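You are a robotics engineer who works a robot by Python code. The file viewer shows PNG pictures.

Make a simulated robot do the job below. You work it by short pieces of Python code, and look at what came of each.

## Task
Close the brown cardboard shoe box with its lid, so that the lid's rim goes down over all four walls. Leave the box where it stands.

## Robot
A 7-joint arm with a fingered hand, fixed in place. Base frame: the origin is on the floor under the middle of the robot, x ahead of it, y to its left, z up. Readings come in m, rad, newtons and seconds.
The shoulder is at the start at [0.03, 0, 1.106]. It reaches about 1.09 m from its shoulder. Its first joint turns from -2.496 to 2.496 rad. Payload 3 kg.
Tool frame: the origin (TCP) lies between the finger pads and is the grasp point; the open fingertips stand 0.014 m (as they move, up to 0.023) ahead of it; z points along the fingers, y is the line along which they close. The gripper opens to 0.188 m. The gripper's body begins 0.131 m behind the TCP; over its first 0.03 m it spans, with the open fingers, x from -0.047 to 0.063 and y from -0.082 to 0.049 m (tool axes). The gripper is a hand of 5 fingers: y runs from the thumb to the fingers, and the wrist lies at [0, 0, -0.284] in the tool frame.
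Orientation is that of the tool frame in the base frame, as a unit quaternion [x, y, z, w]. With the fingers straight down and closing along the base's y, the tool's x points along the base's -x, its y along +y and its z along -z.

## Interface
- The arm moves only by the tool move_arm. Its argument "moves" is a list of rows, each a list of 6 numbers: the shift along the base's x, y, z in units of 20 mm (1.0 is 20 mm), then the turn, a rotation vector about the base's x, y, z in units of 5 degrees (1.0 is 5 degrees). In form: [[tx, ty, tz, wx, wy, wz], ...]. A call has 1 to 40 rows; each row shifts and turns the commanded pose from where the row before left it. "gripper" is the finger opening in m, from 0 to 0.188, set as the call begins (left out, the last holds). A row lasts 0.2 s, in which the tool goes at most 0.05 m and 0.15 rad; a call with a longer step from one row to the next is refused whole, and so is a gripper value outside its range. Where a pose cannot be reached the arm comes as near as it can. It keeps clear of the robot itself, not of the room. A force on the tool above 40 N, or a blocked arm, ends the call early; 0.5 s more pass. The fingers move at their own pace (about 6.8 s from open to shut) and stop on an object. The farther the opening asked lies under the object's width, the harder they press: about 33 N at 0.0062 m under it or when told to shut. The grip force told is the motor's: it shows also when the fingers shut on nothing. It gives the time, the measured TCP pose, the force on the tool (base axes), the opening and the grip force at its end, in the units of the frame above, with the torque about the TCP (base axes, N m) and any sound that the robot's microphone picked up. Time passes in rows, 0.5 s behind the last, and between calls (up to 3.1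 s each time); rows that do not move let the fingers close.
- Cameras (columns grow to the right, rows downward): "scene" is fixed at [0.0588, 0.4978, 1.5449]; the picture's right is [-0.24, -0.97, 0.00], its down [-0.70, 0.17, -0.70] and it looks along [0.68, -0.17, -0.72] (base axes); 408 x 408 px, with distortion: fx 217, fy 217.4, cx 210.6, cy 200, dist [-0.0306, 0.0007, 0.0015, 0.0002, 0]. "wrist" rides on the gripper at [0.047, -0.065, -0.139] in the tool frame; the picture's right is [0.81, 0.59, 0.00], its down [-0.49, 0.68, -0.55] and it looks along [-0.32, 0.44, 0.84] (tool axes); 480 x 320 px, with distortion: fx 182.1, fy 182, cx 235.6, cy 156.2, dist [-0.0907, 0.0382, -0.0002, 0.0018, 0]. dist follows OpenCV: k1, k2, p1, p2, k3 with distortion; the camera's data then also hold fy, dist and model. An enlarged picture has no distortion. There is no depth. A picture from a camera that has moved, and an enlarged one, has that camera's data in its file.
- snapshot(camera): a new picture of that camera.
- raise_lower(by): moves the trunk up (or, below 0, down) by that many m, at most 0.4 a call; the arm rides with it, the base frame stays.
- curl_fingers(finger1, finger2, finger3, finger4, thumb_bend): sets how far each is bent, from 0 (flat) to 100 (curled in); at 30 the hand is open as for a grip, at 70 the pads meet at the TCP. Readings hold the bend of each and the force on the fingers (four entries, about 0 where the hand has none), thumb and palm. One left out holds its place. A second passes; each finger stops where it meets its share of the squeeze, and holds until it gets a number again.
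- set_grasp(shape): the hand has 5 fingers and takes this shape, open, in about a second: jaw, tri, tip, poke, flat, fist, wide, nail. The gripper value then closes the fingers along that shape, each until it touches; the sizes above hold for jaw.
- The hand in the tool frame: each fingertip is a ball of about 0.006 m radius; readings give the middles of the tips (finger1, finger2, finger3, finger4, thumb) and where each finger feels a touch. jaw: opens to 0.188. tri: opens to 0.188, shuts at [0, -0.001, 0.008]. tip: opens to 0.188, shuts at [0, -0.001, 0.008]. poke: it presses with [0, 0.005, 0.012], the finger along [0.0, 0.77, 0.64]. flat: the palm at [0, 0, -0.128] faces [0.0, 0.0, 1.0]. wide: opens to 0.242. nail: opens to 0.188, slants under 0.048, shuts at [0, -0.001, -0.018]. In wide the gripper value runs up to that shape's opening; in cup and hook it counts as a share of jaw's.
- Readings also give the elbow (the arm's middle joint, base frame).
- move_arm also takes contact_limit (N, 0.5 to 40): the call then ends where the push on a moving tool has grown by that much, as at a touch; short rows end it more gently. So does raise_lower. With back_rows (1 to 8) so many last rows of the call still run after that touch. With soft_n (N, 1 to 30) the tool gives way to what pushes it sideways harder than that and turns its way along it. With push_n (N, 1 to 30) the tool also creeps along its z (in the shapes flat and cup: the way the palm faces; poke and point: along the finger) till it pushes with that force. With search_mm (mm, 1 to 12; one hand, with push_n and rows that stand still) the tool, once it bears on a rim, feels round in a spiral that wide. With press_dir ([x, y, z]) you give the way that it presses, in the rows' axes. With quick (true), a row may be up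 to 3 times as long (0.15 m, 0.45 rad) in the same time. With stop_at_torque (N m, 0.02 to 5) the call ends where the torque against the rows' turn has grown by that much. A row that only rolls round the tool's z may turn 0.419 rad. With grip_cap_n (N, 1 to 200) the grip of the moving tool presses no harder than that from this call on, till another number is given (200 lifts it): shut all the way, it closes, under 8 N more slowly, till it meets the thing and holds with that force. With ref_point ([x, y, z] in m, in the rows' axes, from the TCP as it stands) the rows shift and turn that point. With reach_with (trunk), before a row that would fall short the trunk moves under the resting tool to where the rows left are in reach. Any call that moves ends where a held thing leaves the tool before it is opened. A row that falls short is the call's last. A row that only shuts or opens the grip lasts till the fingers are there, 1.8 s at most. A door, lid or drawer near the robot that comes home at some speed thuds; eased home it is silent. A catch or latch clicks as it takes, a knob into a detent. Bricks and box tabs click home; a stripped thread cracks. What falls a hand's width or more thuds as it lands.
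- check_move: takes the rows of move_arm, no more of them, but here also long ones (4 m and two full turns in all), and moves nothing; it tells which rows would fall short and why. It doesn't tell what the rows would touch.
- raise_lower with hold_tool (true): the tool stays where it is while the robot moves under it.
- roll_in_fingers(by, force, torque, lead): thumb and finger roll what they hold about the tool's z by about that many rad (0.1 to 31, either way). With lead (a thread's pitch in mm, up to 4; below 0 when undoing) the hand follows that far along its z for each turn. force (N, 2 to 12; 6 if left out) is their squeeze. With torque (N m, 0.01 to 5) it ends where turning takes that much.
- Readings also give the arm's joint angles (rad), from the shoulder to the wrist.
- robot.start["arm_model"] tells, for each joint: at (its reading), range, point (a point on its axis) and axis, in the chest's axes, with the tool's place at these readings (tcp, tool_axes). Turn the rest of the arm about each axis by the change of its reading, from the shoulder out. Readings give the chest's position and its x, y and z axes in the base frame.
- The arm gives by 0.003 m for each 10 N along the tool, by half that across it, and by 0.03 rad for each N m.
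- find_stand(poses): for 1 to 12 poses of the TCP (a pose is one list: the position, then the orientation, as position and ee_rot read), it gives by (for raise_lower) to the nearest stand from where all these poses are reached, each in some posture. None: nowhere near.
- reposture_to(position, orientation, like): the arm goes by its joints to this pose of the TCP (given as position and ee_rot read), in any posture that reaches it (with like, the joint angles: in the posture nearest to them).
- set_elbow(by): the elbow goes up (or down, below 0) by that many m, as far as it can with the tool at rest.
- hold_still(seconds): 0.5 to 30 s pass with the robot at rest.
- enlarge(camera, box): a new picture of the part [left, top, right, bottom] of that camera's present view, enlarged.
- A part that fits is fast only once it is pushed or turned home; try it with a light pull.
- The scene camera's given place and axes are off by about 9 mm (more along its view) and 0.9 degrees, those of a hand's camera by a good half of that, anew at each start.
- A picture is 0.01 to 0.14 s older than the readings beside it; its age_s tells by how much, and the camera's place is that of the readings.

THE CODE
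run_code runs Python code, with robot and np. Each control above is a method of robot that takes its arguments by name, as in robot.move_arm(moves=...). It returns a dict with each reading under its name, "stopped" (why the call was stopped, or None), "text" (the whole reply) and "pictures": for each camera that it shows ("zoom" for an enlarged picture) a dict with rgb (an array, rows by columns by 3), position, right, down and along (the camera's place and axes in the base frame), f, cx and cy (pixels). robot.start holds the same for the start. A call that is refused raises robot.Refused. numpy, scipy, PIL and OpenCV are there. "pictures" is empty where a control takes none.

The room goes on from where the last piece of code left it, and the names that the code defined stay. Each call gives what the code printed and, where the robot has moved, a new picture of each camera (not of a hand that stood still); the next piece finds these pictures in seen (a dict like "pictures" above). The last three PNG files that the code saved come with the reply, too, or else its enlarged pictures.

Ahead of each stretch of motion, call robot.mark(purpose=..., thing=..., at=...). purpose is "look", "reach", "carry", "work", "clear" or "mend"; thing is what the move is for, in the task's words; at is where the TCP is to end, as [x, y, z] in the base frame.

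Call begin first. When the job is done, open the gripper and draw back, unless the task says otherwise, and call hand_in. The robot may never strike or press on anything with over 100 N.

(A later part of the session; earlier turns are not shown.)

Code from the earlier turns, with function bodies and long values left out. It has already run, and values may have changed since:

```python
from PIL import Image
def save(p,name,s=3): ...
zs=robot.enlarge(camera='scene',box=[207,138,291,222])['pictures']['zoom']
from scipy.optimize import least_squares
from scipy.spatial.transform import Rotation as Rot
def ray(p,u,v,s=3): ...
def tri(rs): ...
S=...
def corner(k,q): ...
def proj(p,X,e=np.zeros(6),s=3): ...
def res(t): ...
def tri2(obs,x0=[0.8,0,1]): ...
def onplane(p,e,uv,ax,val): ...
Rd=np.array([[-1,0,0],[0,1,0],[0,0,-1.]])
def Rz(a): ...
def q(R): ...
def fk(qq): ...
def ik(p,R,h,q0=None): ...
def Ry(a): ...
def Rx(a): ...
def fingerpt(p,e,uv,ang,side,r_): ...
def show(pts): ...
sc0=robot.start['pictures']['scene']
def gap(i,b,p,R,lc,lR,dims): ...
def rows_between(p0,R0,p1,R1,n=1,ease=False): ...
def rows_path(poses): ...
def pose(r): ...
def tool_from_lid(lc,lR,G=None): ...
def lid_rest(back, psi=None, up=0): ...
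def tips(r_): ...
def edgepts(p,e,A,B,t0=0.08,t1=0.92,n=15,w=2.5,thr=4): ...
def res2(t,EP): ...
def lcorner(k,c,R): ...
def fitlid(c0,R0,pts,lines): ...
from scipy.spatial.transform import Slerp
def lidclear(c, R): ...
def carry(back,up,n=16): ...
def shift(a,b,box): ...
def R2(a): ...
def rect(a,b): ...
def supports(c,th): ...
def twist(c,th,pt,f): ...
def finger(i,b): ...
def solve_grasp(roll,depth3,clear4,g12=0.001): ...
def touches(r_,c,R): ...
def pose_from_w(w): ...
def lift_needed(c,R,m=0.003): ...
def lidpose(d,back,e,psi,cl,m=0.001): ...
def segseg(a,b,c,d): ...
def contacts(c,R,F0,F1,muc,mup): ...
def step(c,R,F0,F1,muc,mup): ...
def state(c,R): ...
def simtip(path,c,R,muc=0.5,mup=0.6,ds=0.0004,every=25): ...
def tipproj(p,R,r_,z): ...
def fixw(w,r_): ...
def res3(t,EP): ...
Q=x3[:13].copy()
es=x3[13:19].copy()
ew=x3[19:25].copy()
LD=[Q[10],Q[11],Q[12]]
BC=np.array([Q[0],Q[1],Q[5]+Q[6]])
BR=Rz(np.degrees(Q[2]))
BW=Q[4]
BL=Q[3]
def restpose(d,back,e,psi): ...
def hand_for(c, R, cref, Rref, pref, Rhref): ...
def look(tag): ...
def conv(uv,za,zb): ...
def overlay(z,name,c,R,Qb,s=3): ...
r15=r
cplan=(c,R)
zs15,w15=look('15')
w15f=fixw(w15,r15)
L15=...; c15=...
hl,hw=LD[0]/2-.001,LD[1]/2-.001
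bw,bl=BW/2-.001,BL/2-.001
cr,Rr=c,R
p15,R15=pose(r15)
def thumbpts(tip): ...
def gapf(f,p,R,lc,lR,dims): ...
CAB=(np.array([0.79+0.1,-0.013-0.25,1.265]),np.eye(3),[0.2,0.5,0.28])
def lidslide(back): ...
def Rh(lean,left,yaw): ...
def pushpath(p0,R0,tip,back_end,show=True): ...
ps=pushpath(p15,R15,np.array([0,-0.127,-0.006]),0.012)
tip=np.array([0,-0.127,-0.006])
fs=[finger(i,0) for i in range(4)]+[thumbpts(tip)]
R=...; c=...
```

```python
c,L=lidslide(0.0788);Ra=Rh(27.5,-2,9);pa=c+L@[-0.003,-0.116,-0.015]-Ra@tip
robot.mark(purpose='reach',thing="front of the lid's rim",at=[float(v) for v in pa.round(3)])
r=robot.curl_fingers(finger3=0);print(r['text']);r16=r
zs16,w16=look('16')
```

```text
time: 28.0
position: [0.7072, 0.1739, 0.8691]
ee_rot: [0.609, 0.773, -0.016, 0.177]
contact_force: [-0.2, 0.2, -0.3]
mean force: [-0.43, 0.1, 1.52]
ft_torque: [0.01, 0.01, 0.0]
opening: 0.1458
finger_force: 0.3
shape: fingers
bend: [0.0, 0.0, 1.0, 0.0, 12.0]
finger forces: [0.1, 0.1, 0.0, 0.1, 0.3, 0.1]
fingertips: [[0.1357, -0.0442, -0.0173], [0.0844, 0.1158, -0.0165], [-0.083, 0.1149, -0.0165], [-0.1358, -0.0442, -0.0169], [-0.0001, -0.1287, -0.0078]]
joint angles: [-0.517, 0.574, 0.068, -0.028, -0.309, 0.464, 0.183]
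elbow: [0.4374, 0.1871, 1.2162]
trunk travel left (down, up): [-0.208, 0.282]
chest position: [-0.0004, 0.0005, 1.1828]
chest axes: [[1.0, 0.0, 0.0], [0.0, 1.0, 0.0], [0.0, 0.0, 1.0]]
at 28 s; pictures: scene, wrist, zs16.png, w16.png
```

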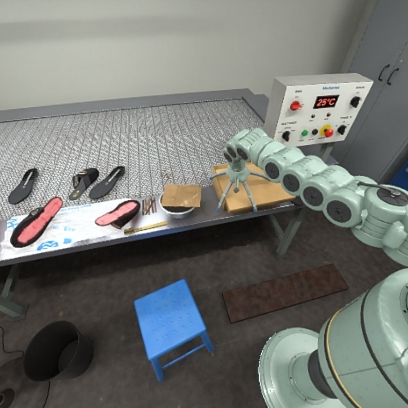

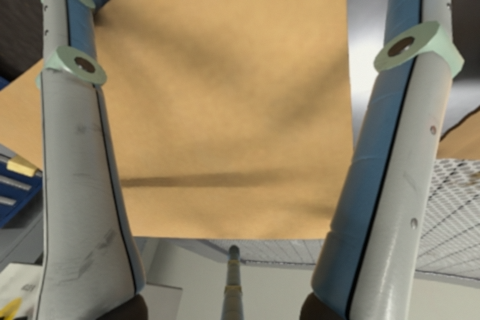

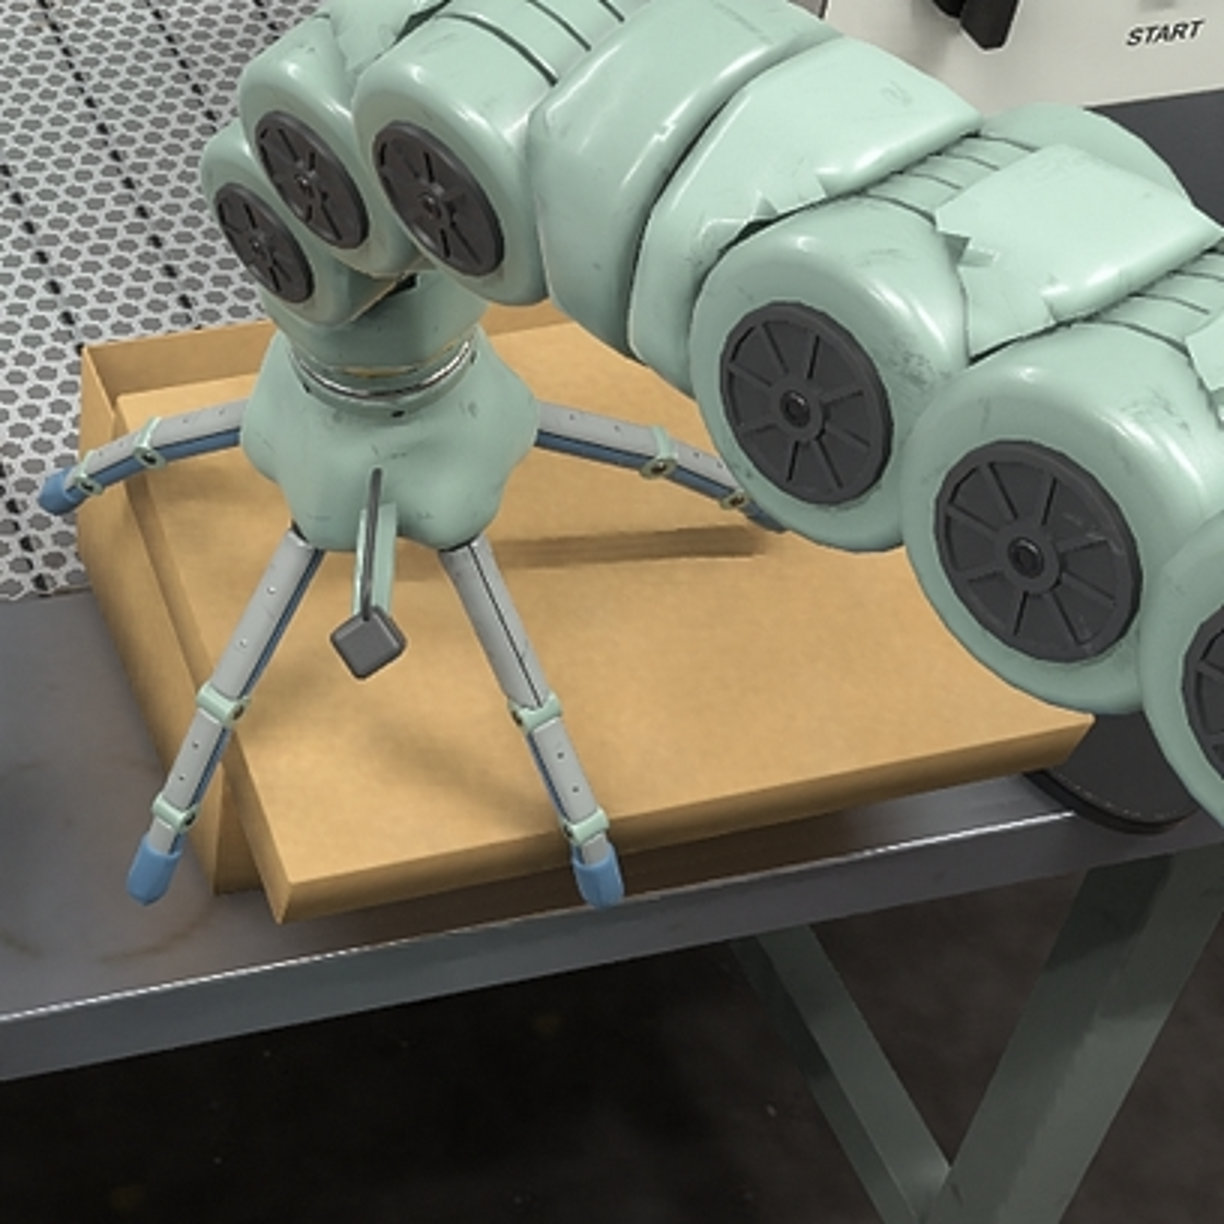

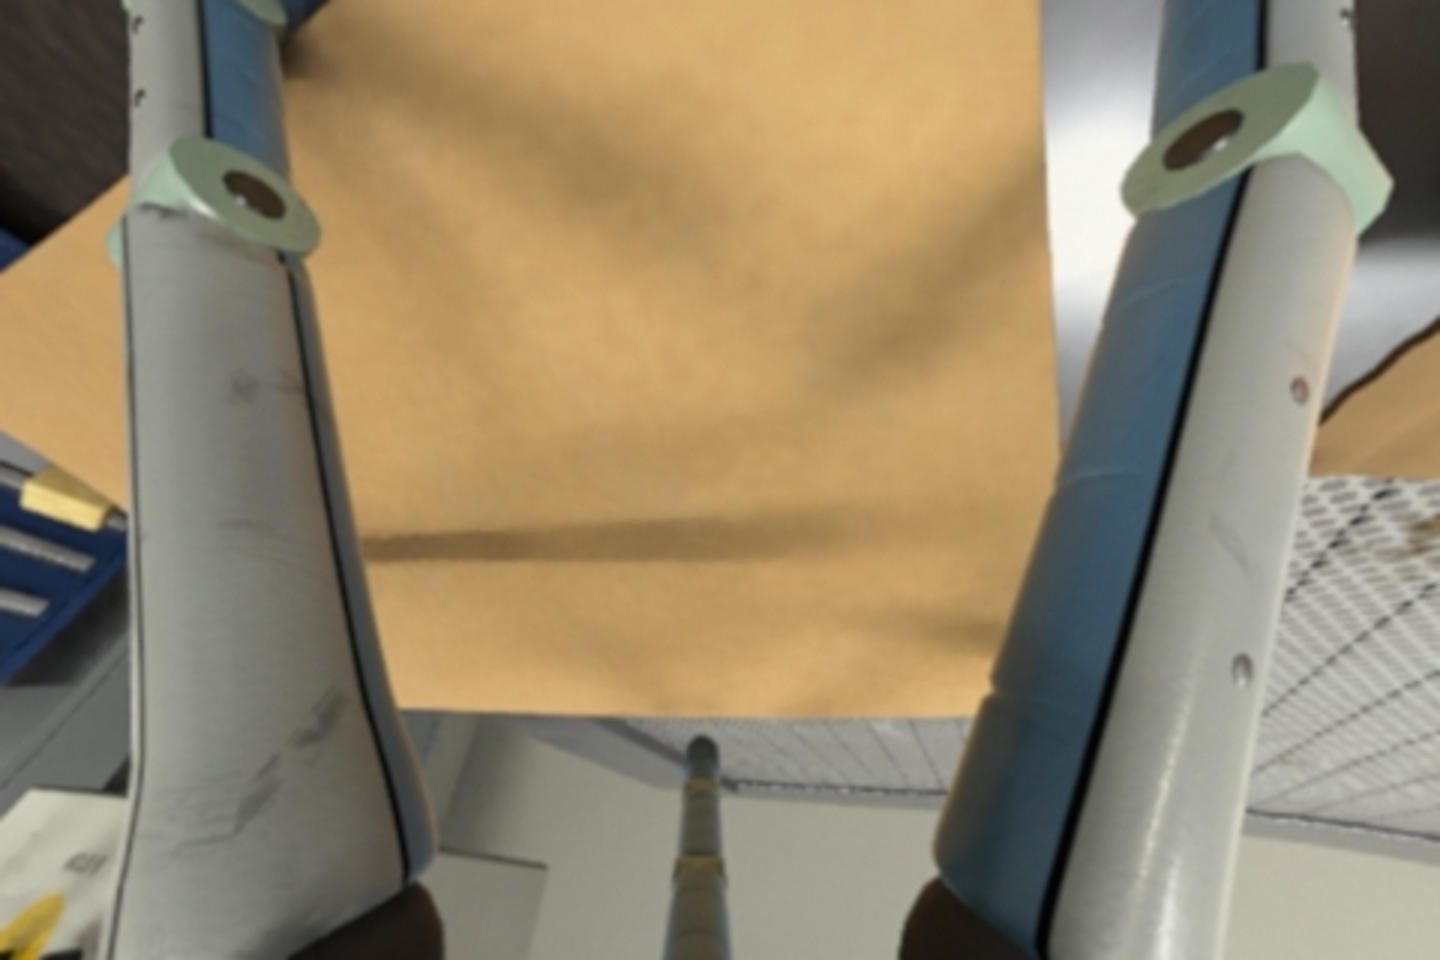

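```python
p16,R16=pose(r16);tip=np.array(r16['fingertips'][4]);fs=[finger(i,0) for i in range(4)]+[thumbpts(tip)]
c0_,L0_=lidslide(0.073);t0=(p16+R16@tip-c0_)@L0_;print(t0.round(4))
Ra=Rh(28,-2,9);sl=Slerp([0,1],Rot.from_matrix([R16,Ra]));ps=[(p16,R16)];gs=[]
for u in np.linspace(0,1,11)[1:]:
    s=u*u*(3-2*u);a=1-(1-s)**1.5;b=s**2.6
    t=np.array([t0[0]+(-0.003-t0[0])*b,t0[1]+(-0.121-t0[1])*s-0.005*np.sin(np.pi*u),t0[2]+(-0.015-t0[2])*a])
    R=sl(a).as_matrix();p=c0_+L0_@t-R@tip;ps.append((p,R));gs.append([gapf(f,p,R,c0_,L0_,LD) for f in fs])
gs=np.array(gs);print(gs)
rows=rows_path(ps);ck=robot.check_move(moves=rows)['text'];print(ck)
assert ck.startswith('every') and gs[:,:4].min()>0.005
r=robot.move_arm(moves=rows);r17=r
tt=((tips(r)-c0_)@L0_);print(r['stopped'],r['finger forces'],tt.round(4))
assert r['stopped'] is None and abs(tt[4,2]+0.015)<0.005 and abs(tt[4,0])<0.008
def push(r_,b0,b1,n):
    p,R=pose(r_);tip=np.array(r_['fingertips'][4]);ps=[(p,R)]
    for u in np.linspace(0,1,n+1)[1:]:
        s=0.4*u+0.6*u*u*(3-2*u);c,L=lidslide(b0+(b1-b0)*s)
        ps.append((c+L@[-0.003,-LD[1]/2-0.006,-0.015]-R@tip,R))
    return ps
b0=0.073+(-0.116-tt[4,1])
robot.mark(purpose='work',thing='lid of the shoe box',at=[float(v) for v in push(r17,b0,0.002,2)[-1][0].round(3)])
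ps=push(r17,b0,0.016,12);rows=rows_path(ps)
assert robot.check_move(moves=rows)['text'].startswith('every')
r=robot.move_arm(moves=rows,contact_limit=4);print(r['text']);r18=r
zs18,w18=look('18');cplan=lidslide(0.016)
print({k:proj(zs18,lcorner(k,*cplan),es).round().tolist() for k in ('LtNL','LtNR','LtFR','LtFL','LbNR')})
```

```text
[-0.0382 -0.1216 -0.0248]
[[0.0106 0.0074 0.0178 0.0141 0.0019]
 [0.0118 0.0089 0.0208 0.0147 0.0041]
 [0.0135 0.0111 0.0266 0.0152 0.0063]
 [0.0148 0.0148 0.035  0.0156 0.008 ]
 [0.0149 0.0264 0.0438 0.0158 0.0091]
 [0.0133 0.0398 0.0516 0.0157 0.0095]
 [0.0102 0.0504 0.0573 0.0156 0.0091]
 [0.0098 0.0569 0.0609 0.0154 0.008 ]
 [0.0113 0.0596 0.0626 0.0154 0.0065]
 [0.0116 0.0601 0.063  0.0154 0.005 ]]
every row is in reach
fingertips at the last pose, as now bent (base frame): [[0.629, 0.255, 0.903], [0.777, 0.23, 0.98], [0.804, 0.066, 0.986], [0.674, -0.013, 0.915], [0.582, 0.107, 0.862]]
None [0.0, 0.0, 0.0, 0.1, 0.0, 0.0] [[-0.1484 -0.0662  0.0166]
 [-0.1227  0.0929  0.0643]
 [ 0.0429  0.1194  0.0671]
 [ 0.1196 -0.023   0.0204]
 [-0.0018 -0.1213 -0.0164]]
time: 33.6
position: [0.7573, 0.1299, 0.9277]
ee_rot: [0.623, 0.744, 0.169, 0.171]
contact_force: [-0.1, 0.2, 0.4]
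ft_torque: [-0.01, 0.05, -0.01]
opening: 0.1456
finger_force: 0.4
shape: fingers
bend: [0.0, 0.0, 0.0, 0.0, 12.0]
finger forces: [0.0, 0.0, 0.1, 0.1, 0.3, 0.0]
fingertips: [[0.1357, -0.0442, -0.0173], [0.0844, 0.1158, -0.0165], [-0.0834, 0.1158, -0.0167], [-0.1358, -0.0442, -0.0169], [0.0011, -0.1294, -0.0074]]
touch: [-, -, -, -, [-0.001, -0.1236, -0.0086]]
joint angles: [-0.504, 0.422, 0.223, 0.183, -0.19, 0.211, -0.009]
elbow: [0.4334, 0.0961, 1.3146]
joints allow a turn about the tool's z of: [3.142, -3.316]
trunk travel left (down, up): [-0.208, 0.282]
chest position: [-0.0004, 0.0005, 1.1828]
chest axes: [[1.0, 0.0, 0.0], [0.0, 1.0, 0.0], [0.0, 0.0, 1.0]]
{'LtNL': [74.0, 312.0], 'LtNR': [239.0, 745.0], 'LtFR': [1030.0, 597.0], 'LtFL': [785.0, 204.0], 'LbNR': [230.0, 794.0]}
at 34 s; pictures: scene, wrist, zs18.png, w18.png
```

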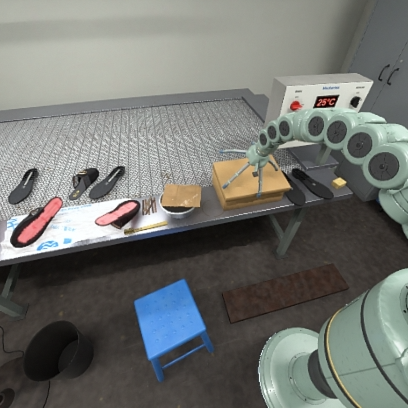

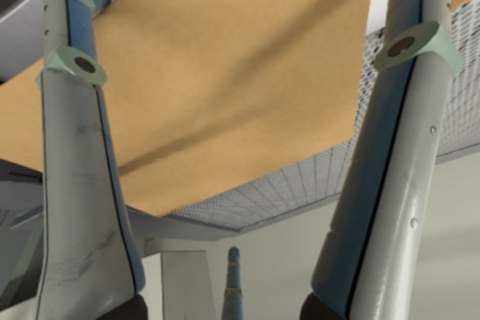

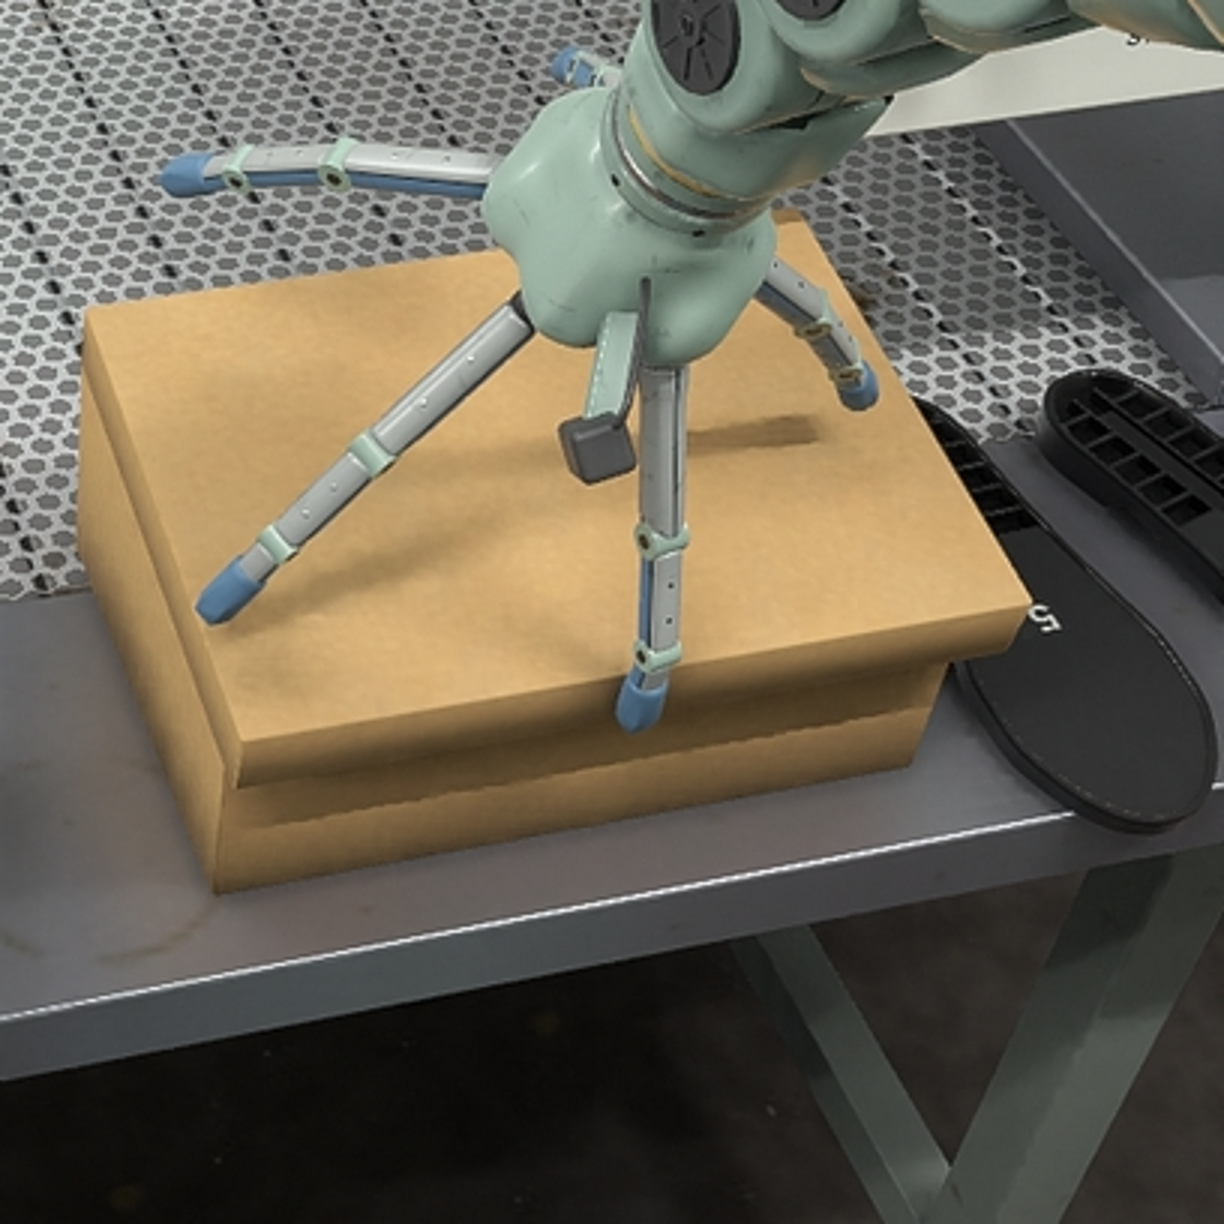

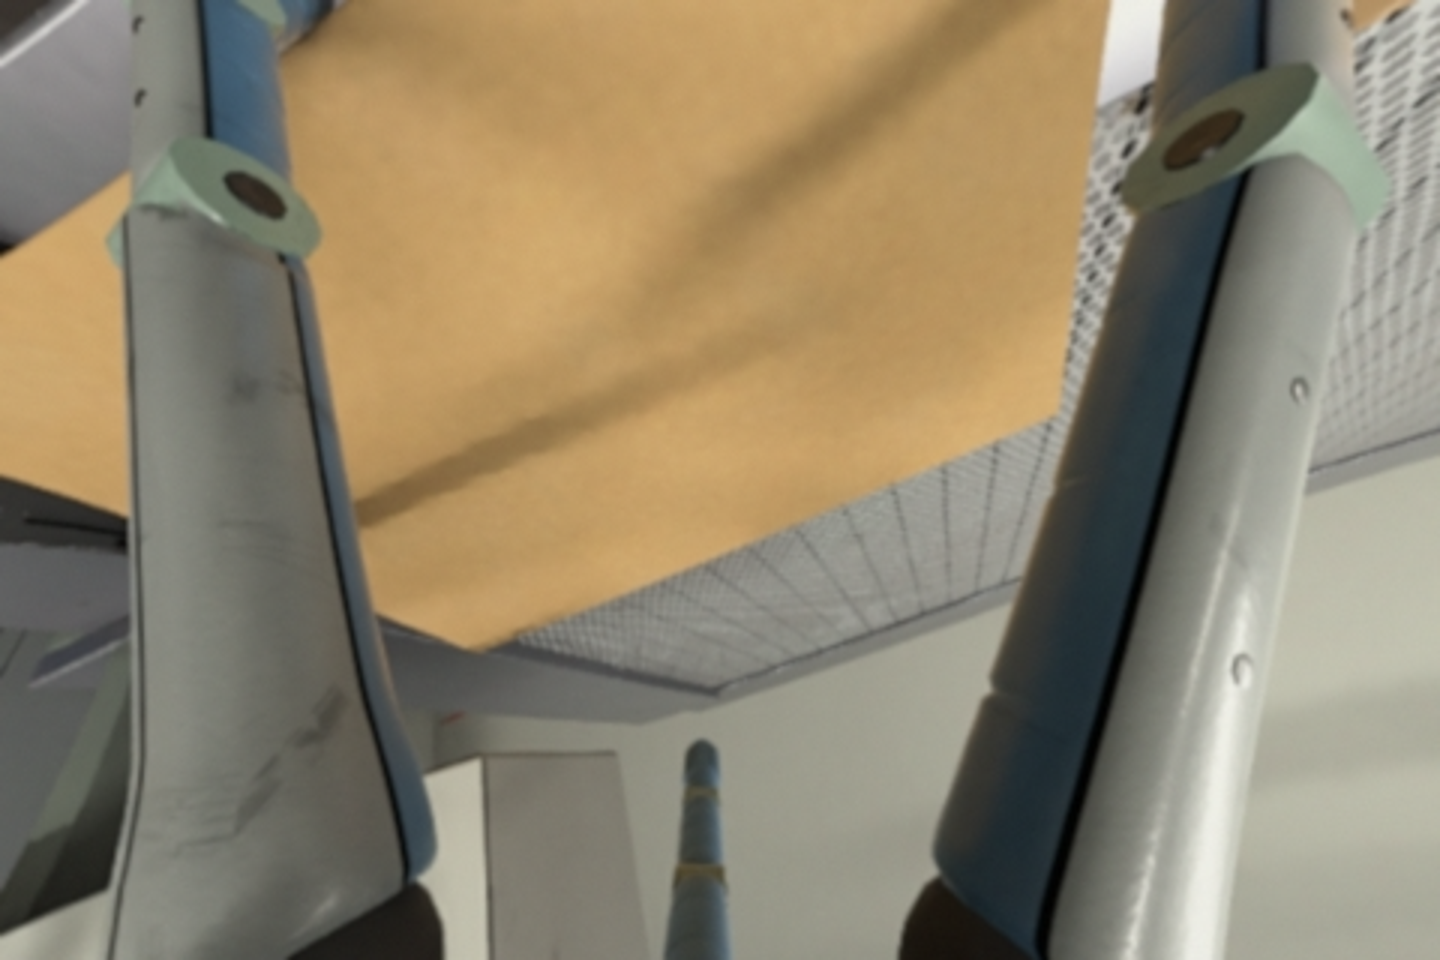

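```python
w18f=fixw(w18,r18)
c18,L18=fitlid(*cplan,[(zs18,es,'LtNL',(86,309)),(zs18,es,'LtNR',(244,739)),(zs18,es,'LbNR',(238,788)),(zs18,es,'LtFR',(1032,601)),(zs18,es,'LbFR',(1008,650)),(zs18,es,'LtFL',(797,208))],
 [(w18f,ew,'LtNR','LtFR',(0,257)),(w18f,ew,'LtFL','LtFR',(125,517)),(w18f,ew,'LtFL','LtNL',(500,639)),(w18f,ew,'LtFL','LtNL',(1050,417)),(w18f,ew,'LtNL','LtNR',(1110,0))])
print(state(c18,L18));touches(r18,c18,L18)
def fitbox(z,obs):
    # shift of the box against the first picture (same corners, so that biases cancel)
    def f(t):
        q_=Q.copy();q_[:3]+=t
        return np.concatenate([proj(z,corner(k,q_),es)-proj(z,corner(k,Q),es)-(np.array(uv)-conv(S[k],zs,z)) for k,uv in obs.items()])
    s=least_squares(f,np.zeros(3),x_scale=0.01);print('box shift',s.x[:2].round(4),np.degrees(s.x[2]).round(2),s.fun.round(1));q_=Q.copy();q_[:3]+=s.x;return q_
Q18=fitbox(zs18,{'BbNL':(215,894),'BbNR':(909,765),'BbFL':(77,555)})
for k in ('LbNL','LbFL','LbNR','LbFR'):print(k,((lcorner(k,c18,L18)-[Q18[0],Q18[1],BC[2]])@Rz(np.degrees(Q18[2]))).round(4))
print(BW/2,BL/2)
```

```text
lid [0.7545 0.1031 0.9043] zyx [-90.06   0.23   7.33] res [-0.4  0.1 -0.1  1.  -1.7  0.9  3.4  1.2  1.9  1.3  1.1  1.   2.  -0.5
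 -1.2  0.5 -1.4]
back 0.0184 e -0.0025 z 0.0142  d -0.9 tilt 7.3 leftup 0.2
touch 4 [-0.0047 -0.1111 -0.0124]
tips [[-0.1525, -0.0642, 0.02], [-0.129, 0.0922, 0.0765], [0.0363, 0.1208, 0.0811], [0.115, -0.0178, 0.0267], [-0.0058, -0.1163, -0.0156]]
box shift [-0.0005  0.0012] -0.61 [-0.5 -0.3  1.7 -0.1 -1.2 -0.1]
LbNL [ 0.0956  0.1512 -0.    ]
LbFL [ 0.0944 -0.1598 -0.0013]
LbNR [-0.1226  0.1522 -0.0281]
LbFR [-0.1238 -0.1588 -0.0293]
0.10387869526530008 0.1487391021543577
at 34 s; pictures: none, as the robot has not moved
```

```python
p18,R18=pose(r18)
goal=p18+[0.015,0.0008,0.002]
robot.mark(purpose='work',thing='lid of the shoe box',at=[float(v) for v in goal.round(3)])
r=robot.move_arm(moves=rows_between(p18,R18,goal,R18,6,True),contact_limit=4);print(r['text']);r19=r
zs19,w19=look('19')
```

```text
time: 35.4
position: [0.7728, 0.1325, 0.9312]
ee_rot: [0.623, 0.745, 0.17, 0.171]
contact_force: [0.1, -0.6, 0.7]
ft_torque: [-0.01, 0.0, -0.03]
opening: 0.1455
finger_force: 0.1
shape: fingers
bend: [0.0, 0.0, 0.0, 0.0, 12.0]
finger forces: [0.0, 0.0, 0.0, 0.0, 0.0, 0.1]
fingertips: [[0.1357, -0.0442, -0.0173], [0.0844, 0.1158, -0.0165], [-0.0834, 0.1158, -0.0167], [-0.1358, -0.0442, -0.0169], [0.0002, -0.1294, -0.0066]]
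joint angles: [-0.489, 0.445, 0.206, 0.145, -0.127, 0.239, -0.038]
elbow: [0.4446, 0.0956, 1.3018]
joints allow a turn about the tool's z of: [3.142, -3.316]
trunk travel left (down, up): [-0.208, 0.282]
chest position: [-0.0005, 0.0005, 1.1828]
chest axes: [[1.0, 0.0, 0.0001], [0.0, 1.0, 0.0], [-0.0001, 0.0, 1.0]]
at 35 s; pictures: scene, wrist, zs19.png, w19.png
```

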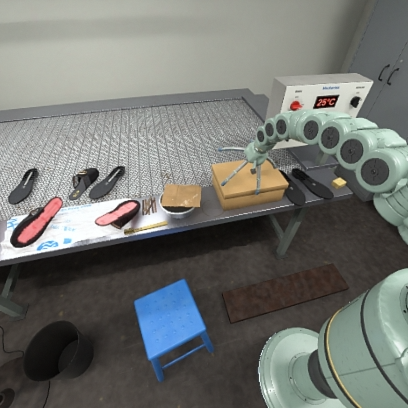

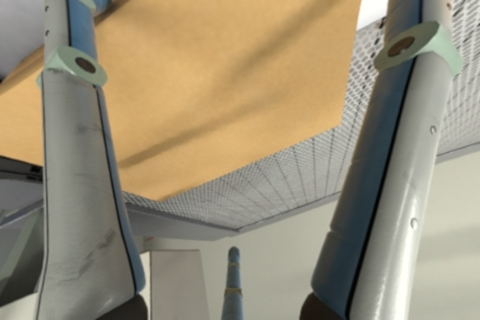

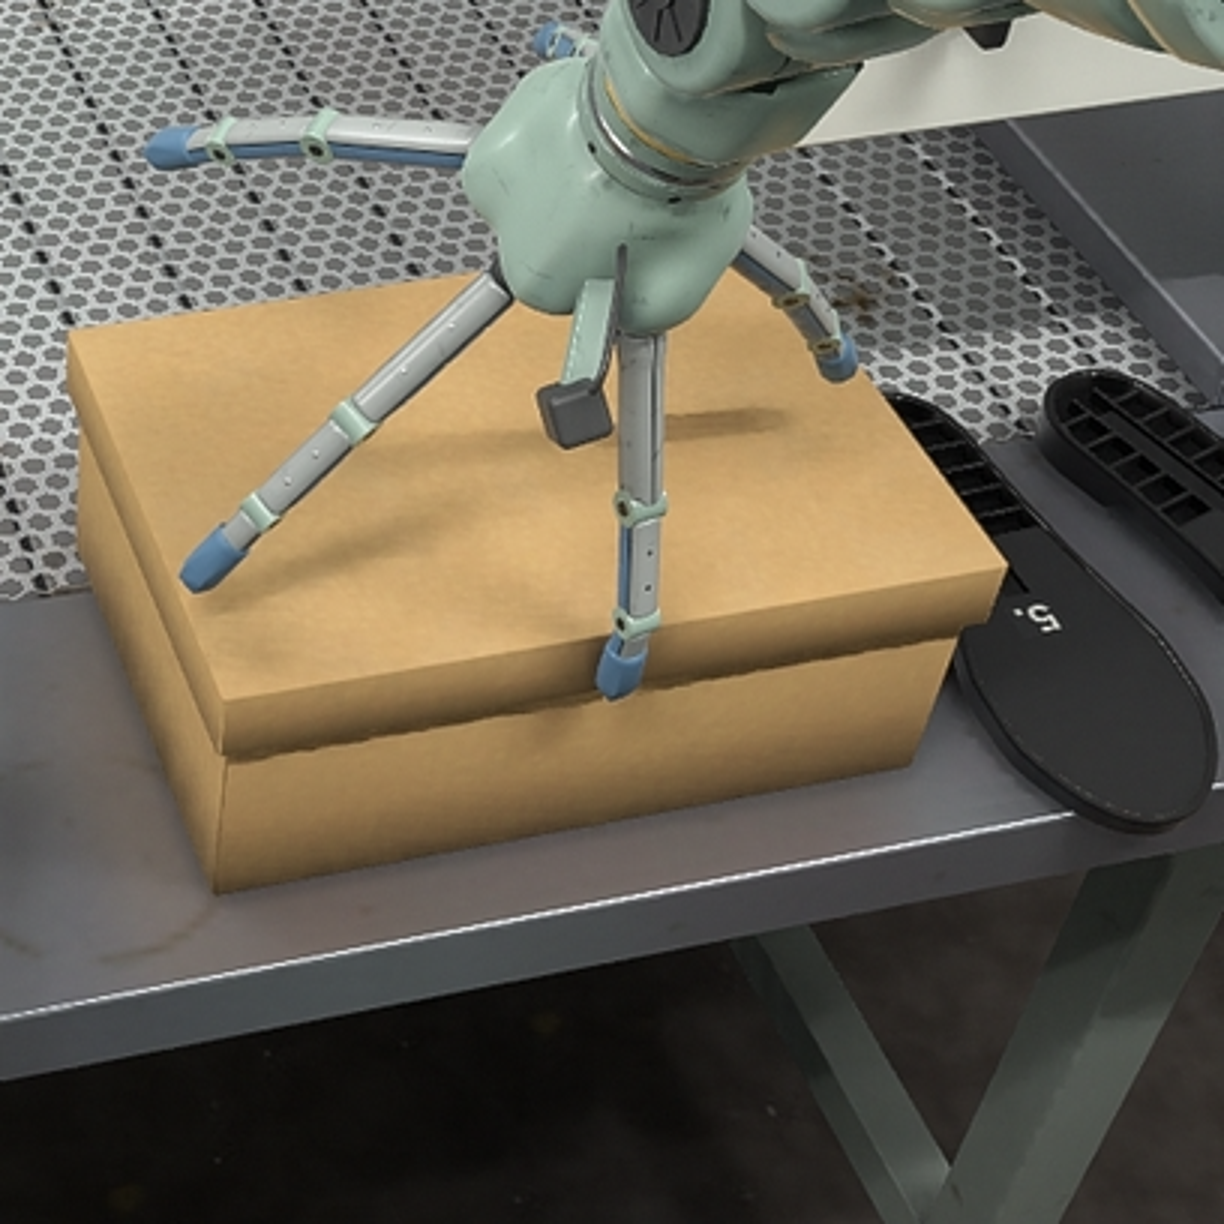

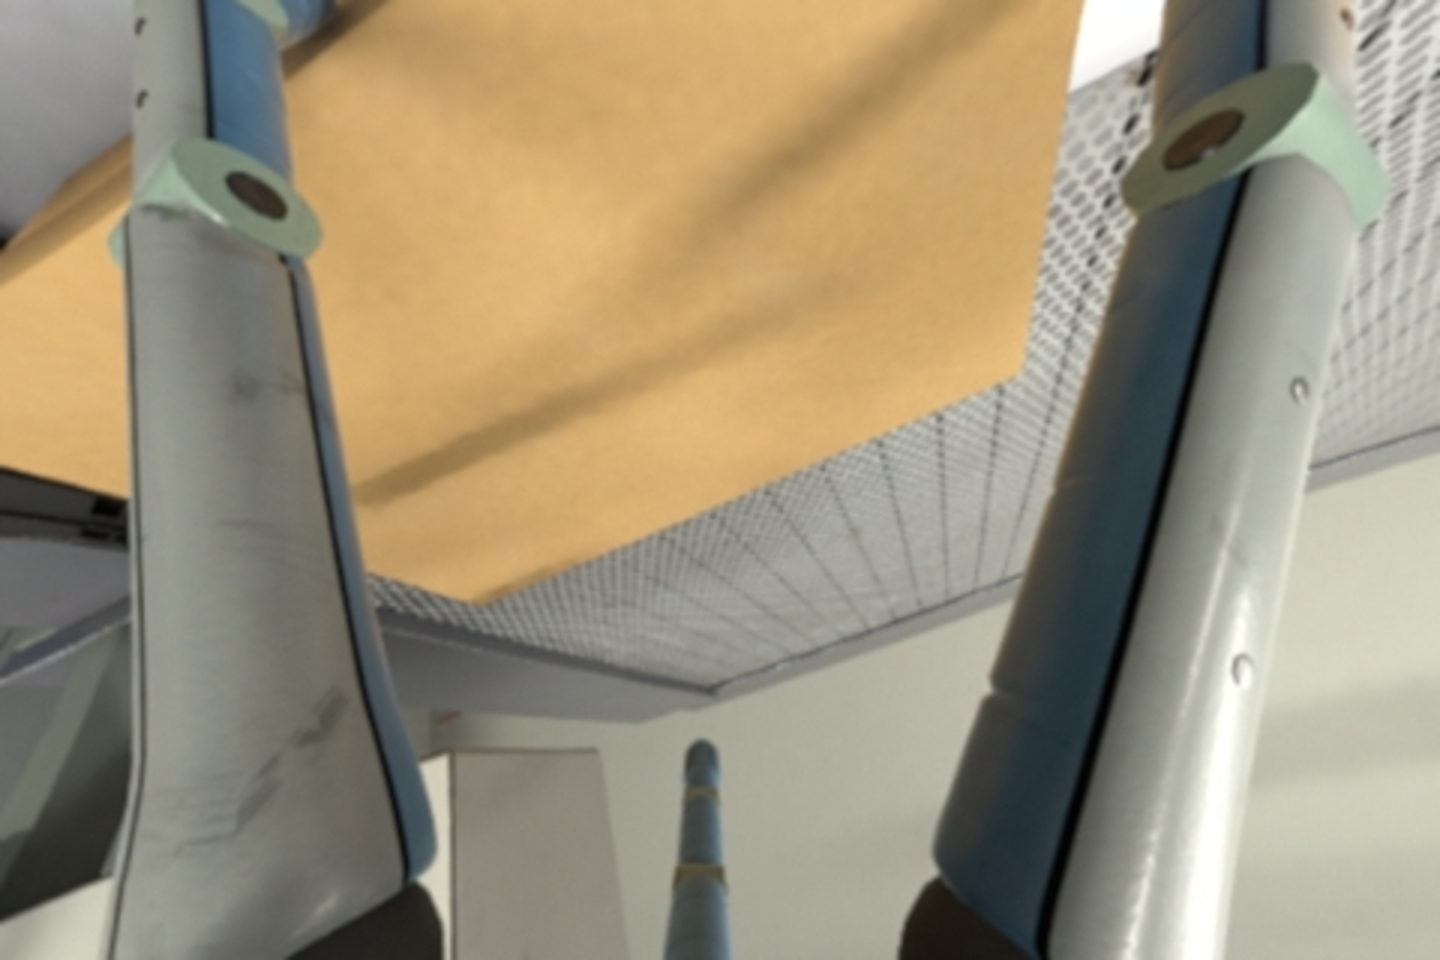

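```python
w19f=fixw(w19,r19)
c19,L19=fitlid(BC+[0,0,0.002],Rz(-90),[(zs19,es,'LtNL',(69,330)),(zs19,es,'LtNR',(226,701)),(zs19,es,'LbNR',(221,754)),(zs19,es,'LtFR',(1008,566)),(zs19,es,'LbFR',(988,622)),(w19f,ew,'LtNL',(1021,374)),(w19f,ew,'LtFL',(478,604))],
 [(zs19,es,'LtFL','LtNL',(475,273)),(zs19,es,'LtFL','LtFR',(890,404))])
print(state(c19,L19));Q19=fitbox(zs19,{'BbNL':(215,894),'BbNR':(909,765),'BbFL':(77,555)})
hs=[lcorner(k,c19,L19)[2]-BC[2] for k in ('LtNL','LtFL','LtNR','LtFR')];print(np.round(hs,4))
assert max(hs)<0.006
p19,R19=pose(r19)
ps=[(p19,R19)]
for u in np.linspace(0,1,10)[1:]:
    s=u*u*(3-2*u);ps.append((p19+[-0.13*s,0,0.14*s**1.3],R19))
rows=rows_path(ps);ck=robot.check_move(moves=rows)['text'];print(ck);assert ck.startswith('every')
robot.mark(purpose='clear',thing='shoe box',at=[float(v) for v in ps[-1][0].round(3)])
r=robot.move_arm(moves=rows);print(r['text']);r20=r
zs20,w20=look('20')
sc1=robot.snapshot(camera='scene')['pictures']['scene']
Image.fromarray(np.vstack([sc0['rgb'][60:270],sc1['rgb'][60:270]]).astype(np.uint8)).resize((1224,1260),Image.BICUBIC).save('cmp.png')
```

```text
lid [0.775  0.1043 0.8925] zyx [-89.91   0.47   0.31] res [-1.  -0.8 -0.  -0.9 -0.6  0.9  1.6  0.4  0.6  0.4 -0.9 -0.5  1.5 -0.1
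 -0.5 -0.3]
back -0.0021 e -0.0017 z 0.0024  d -0.7 tilt 0.3 leftup 0.5
box shift [-0.0005  0.0012] -0.61 [-0.5 -0.3  1.7 -0.1 -1.2 -0.1]
[0.0043 0.0017 0.0031 0.0005]
every row is in reach
fingertips at the last pose, as now bent (base frame): [[0.574, 0.258, 1.059], [0.722, 0.233, 1.136], [0.75, 0.068, 1.144], [0.619, -0.01, 1.071], [0.528, 0.11, 1.017]]
time: 37.7
position: [0.6418, 0.132, 1.0708]
ee_rot: [0.624, 0.743, 0.17, 0.172]
contact_force: [0.2, -0.4, -0.5]
ft_torque: [0.03, -0.01, -0.01]
opening: 0.1455
finger_force: 0.0
shape: fingers
bend: [0.0, 0.0, 0.0, 0.0, 12.0]
finger forces: [0.0, 0.0, 0.0, 0.0, 0.1, 0.0]
fingertips: [[0.1357, -0.0442, -0.0173], [0.0844, 0.1158, -0.0165], [-0.0834, 0.1158, -0.0167], [-0.1358, -0.0442, -0.0169], [0.0002, -0.1294, -0.0066]]
joint angles: [-0.389, 0.208, 0.136, 0.377, -0.518, 0.183, 0.38]
elbow: [0.3368, 0.0618, 1.4694]
joints allow a turn about the tool's z of: [3.142, -3.491]
trunk travel left (down, up): [-0.208, 0.282]
chest position: [-0.0003, 0.0005, 1.1828]
chest axes: [[1.0, 0.0, -0.0001], [0.0, 1.0, 0.0], [0.0001, 0.0, 1.0]]
at 38 s; pictures: scene, wrist, zs20.png, w20.png, cmp.png
```

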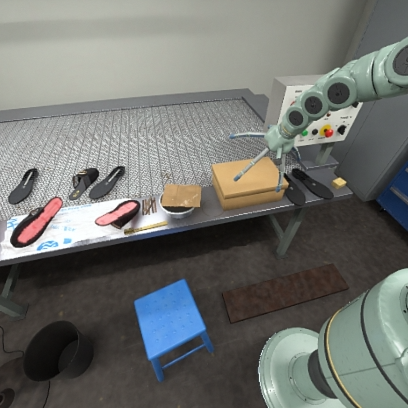

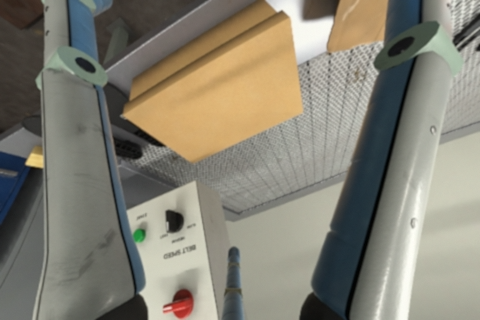

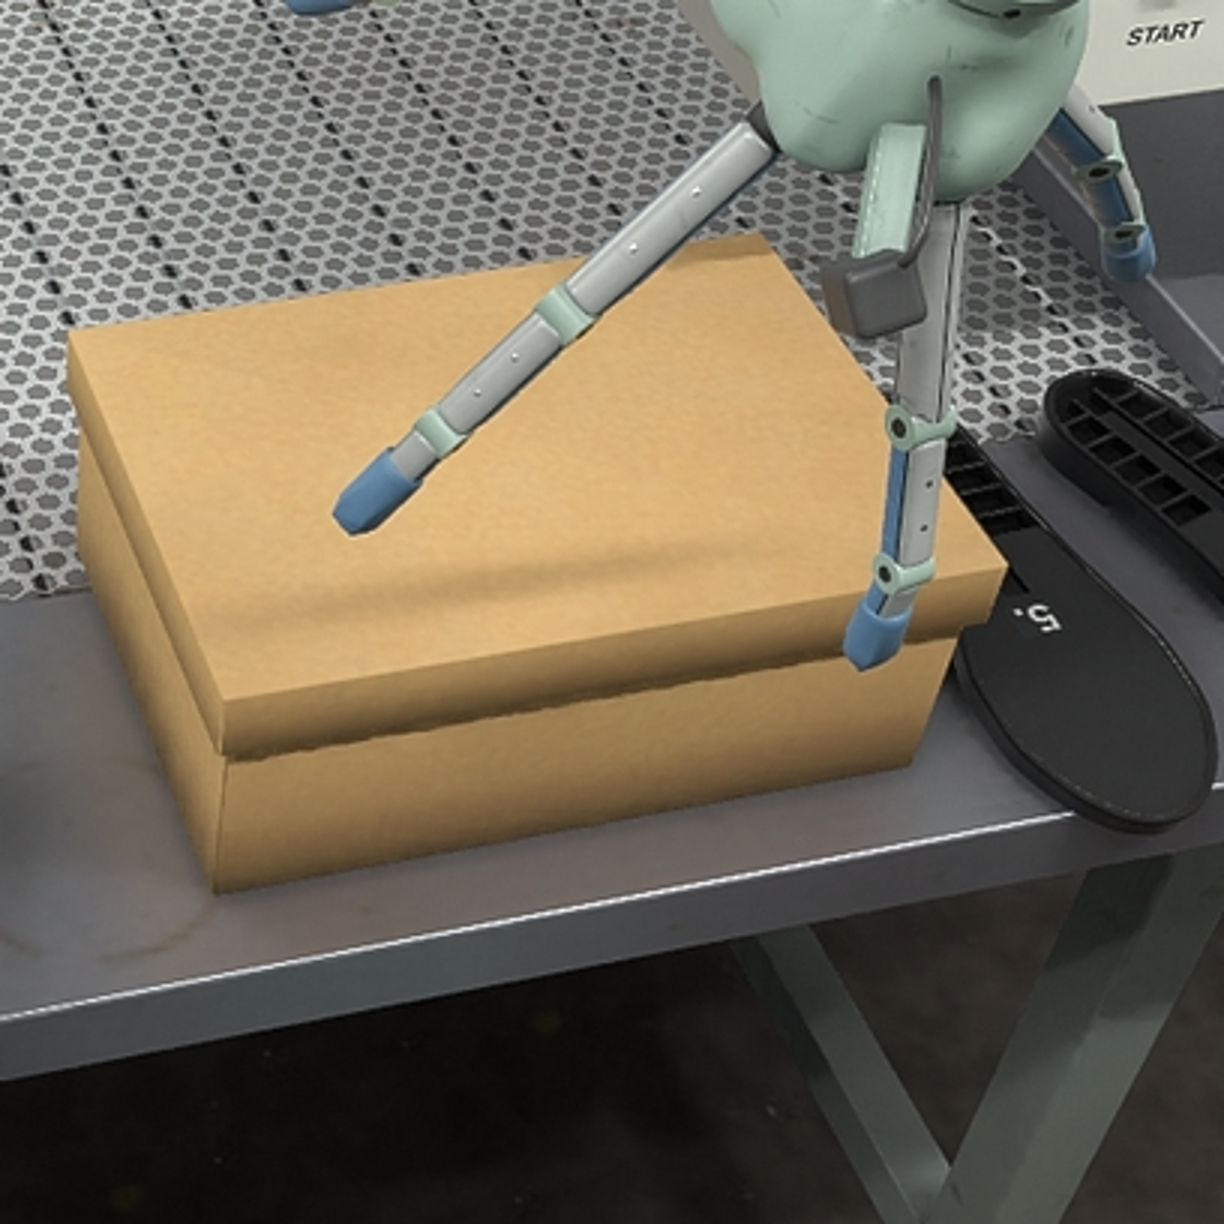

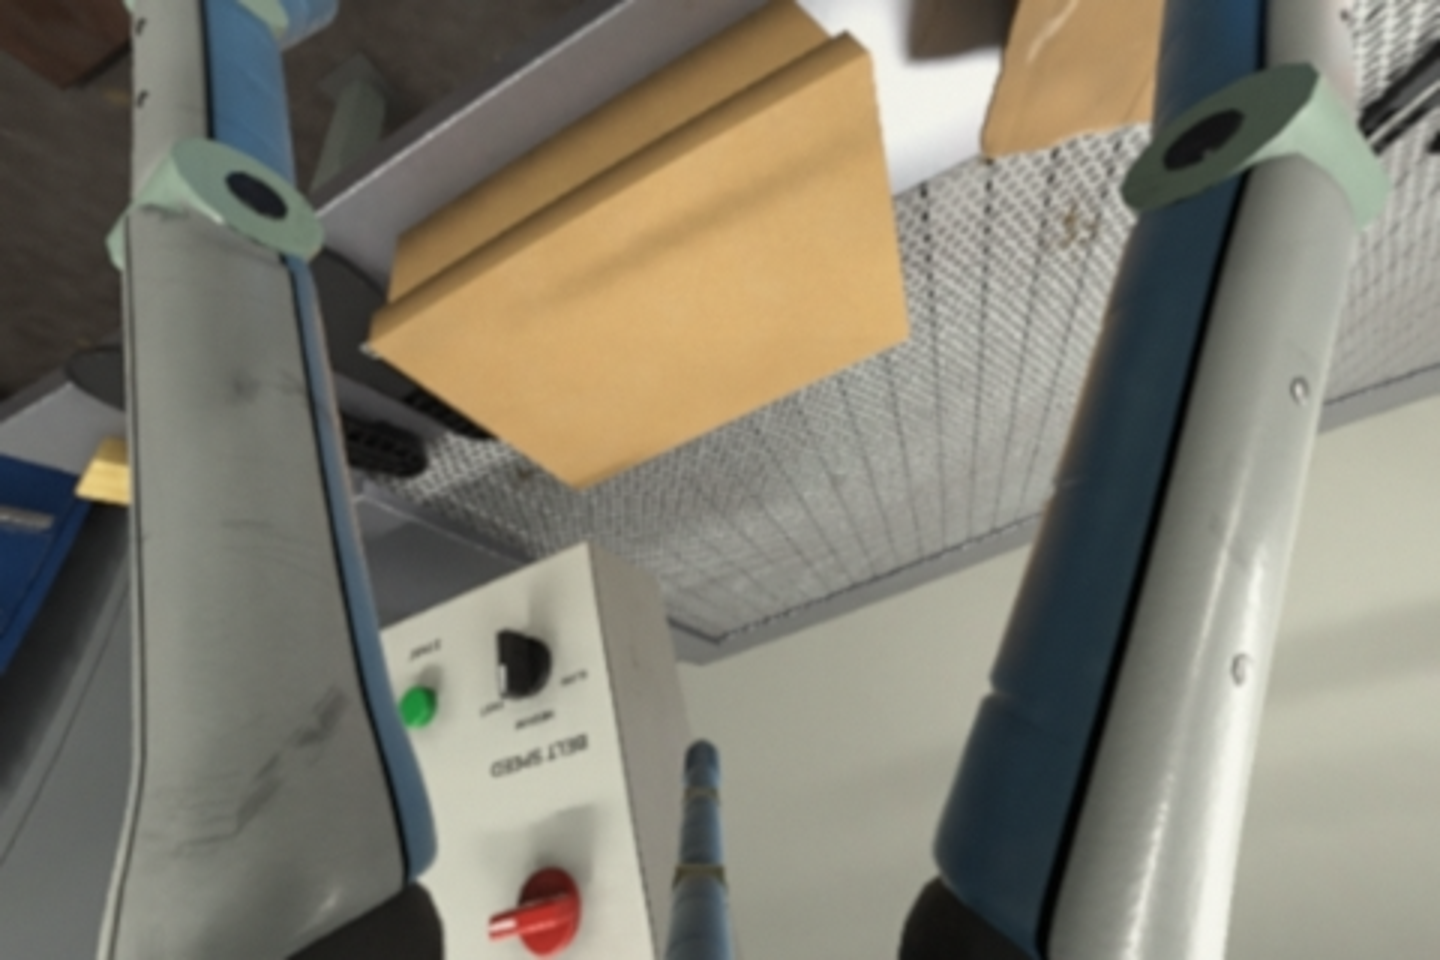

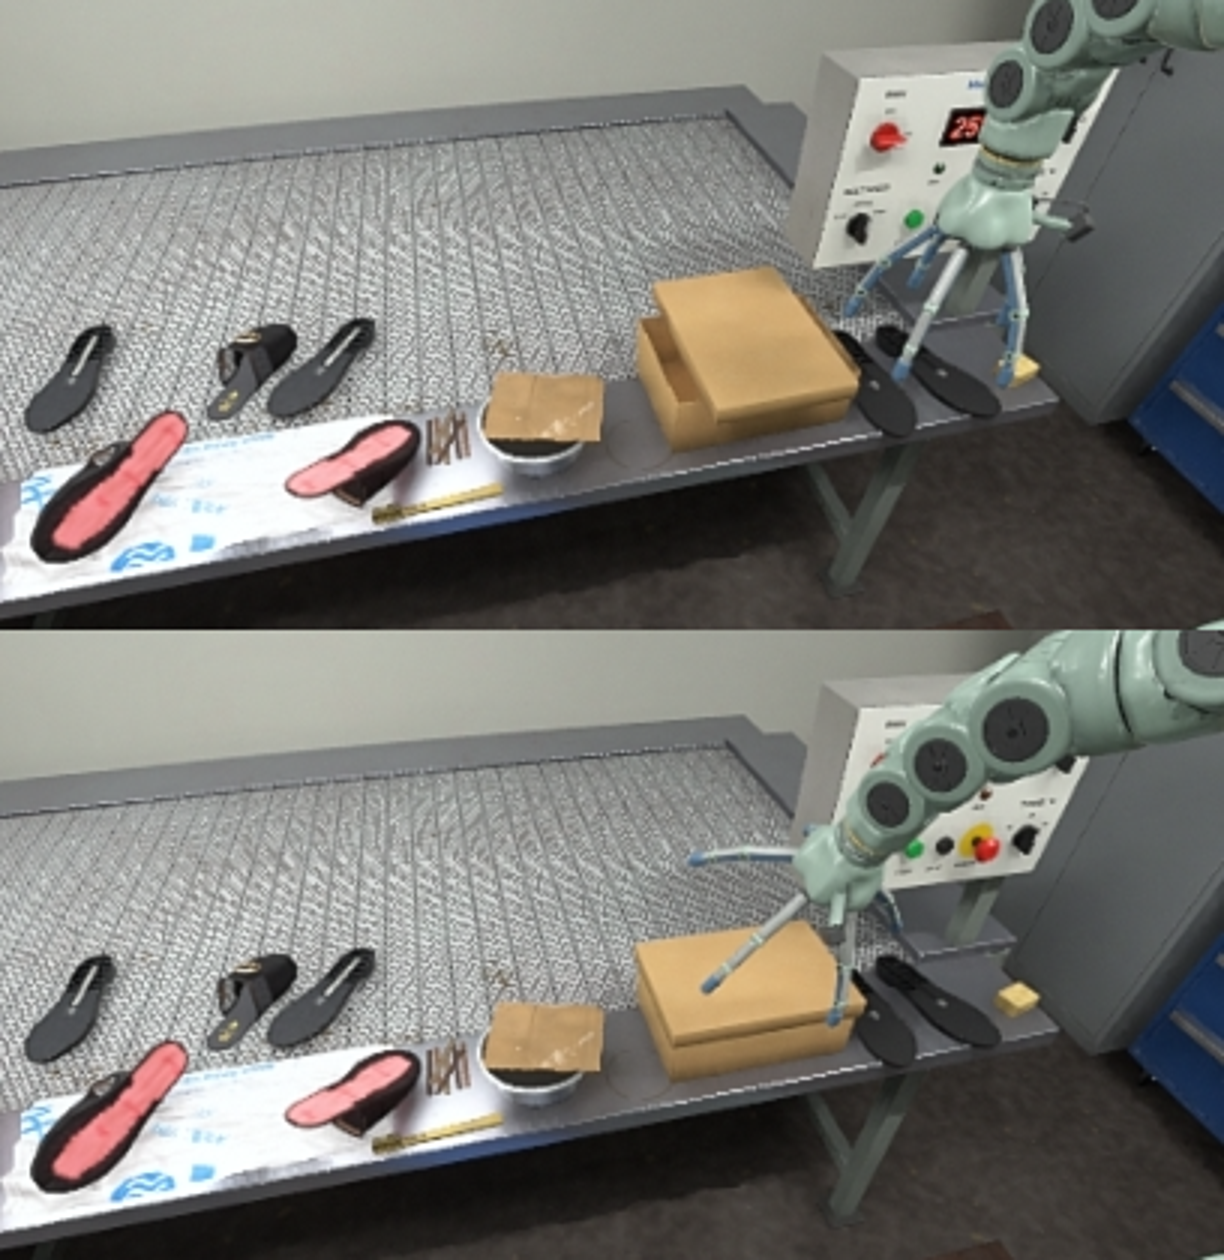

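Request:
hand_in()

```text
Handed in.
```

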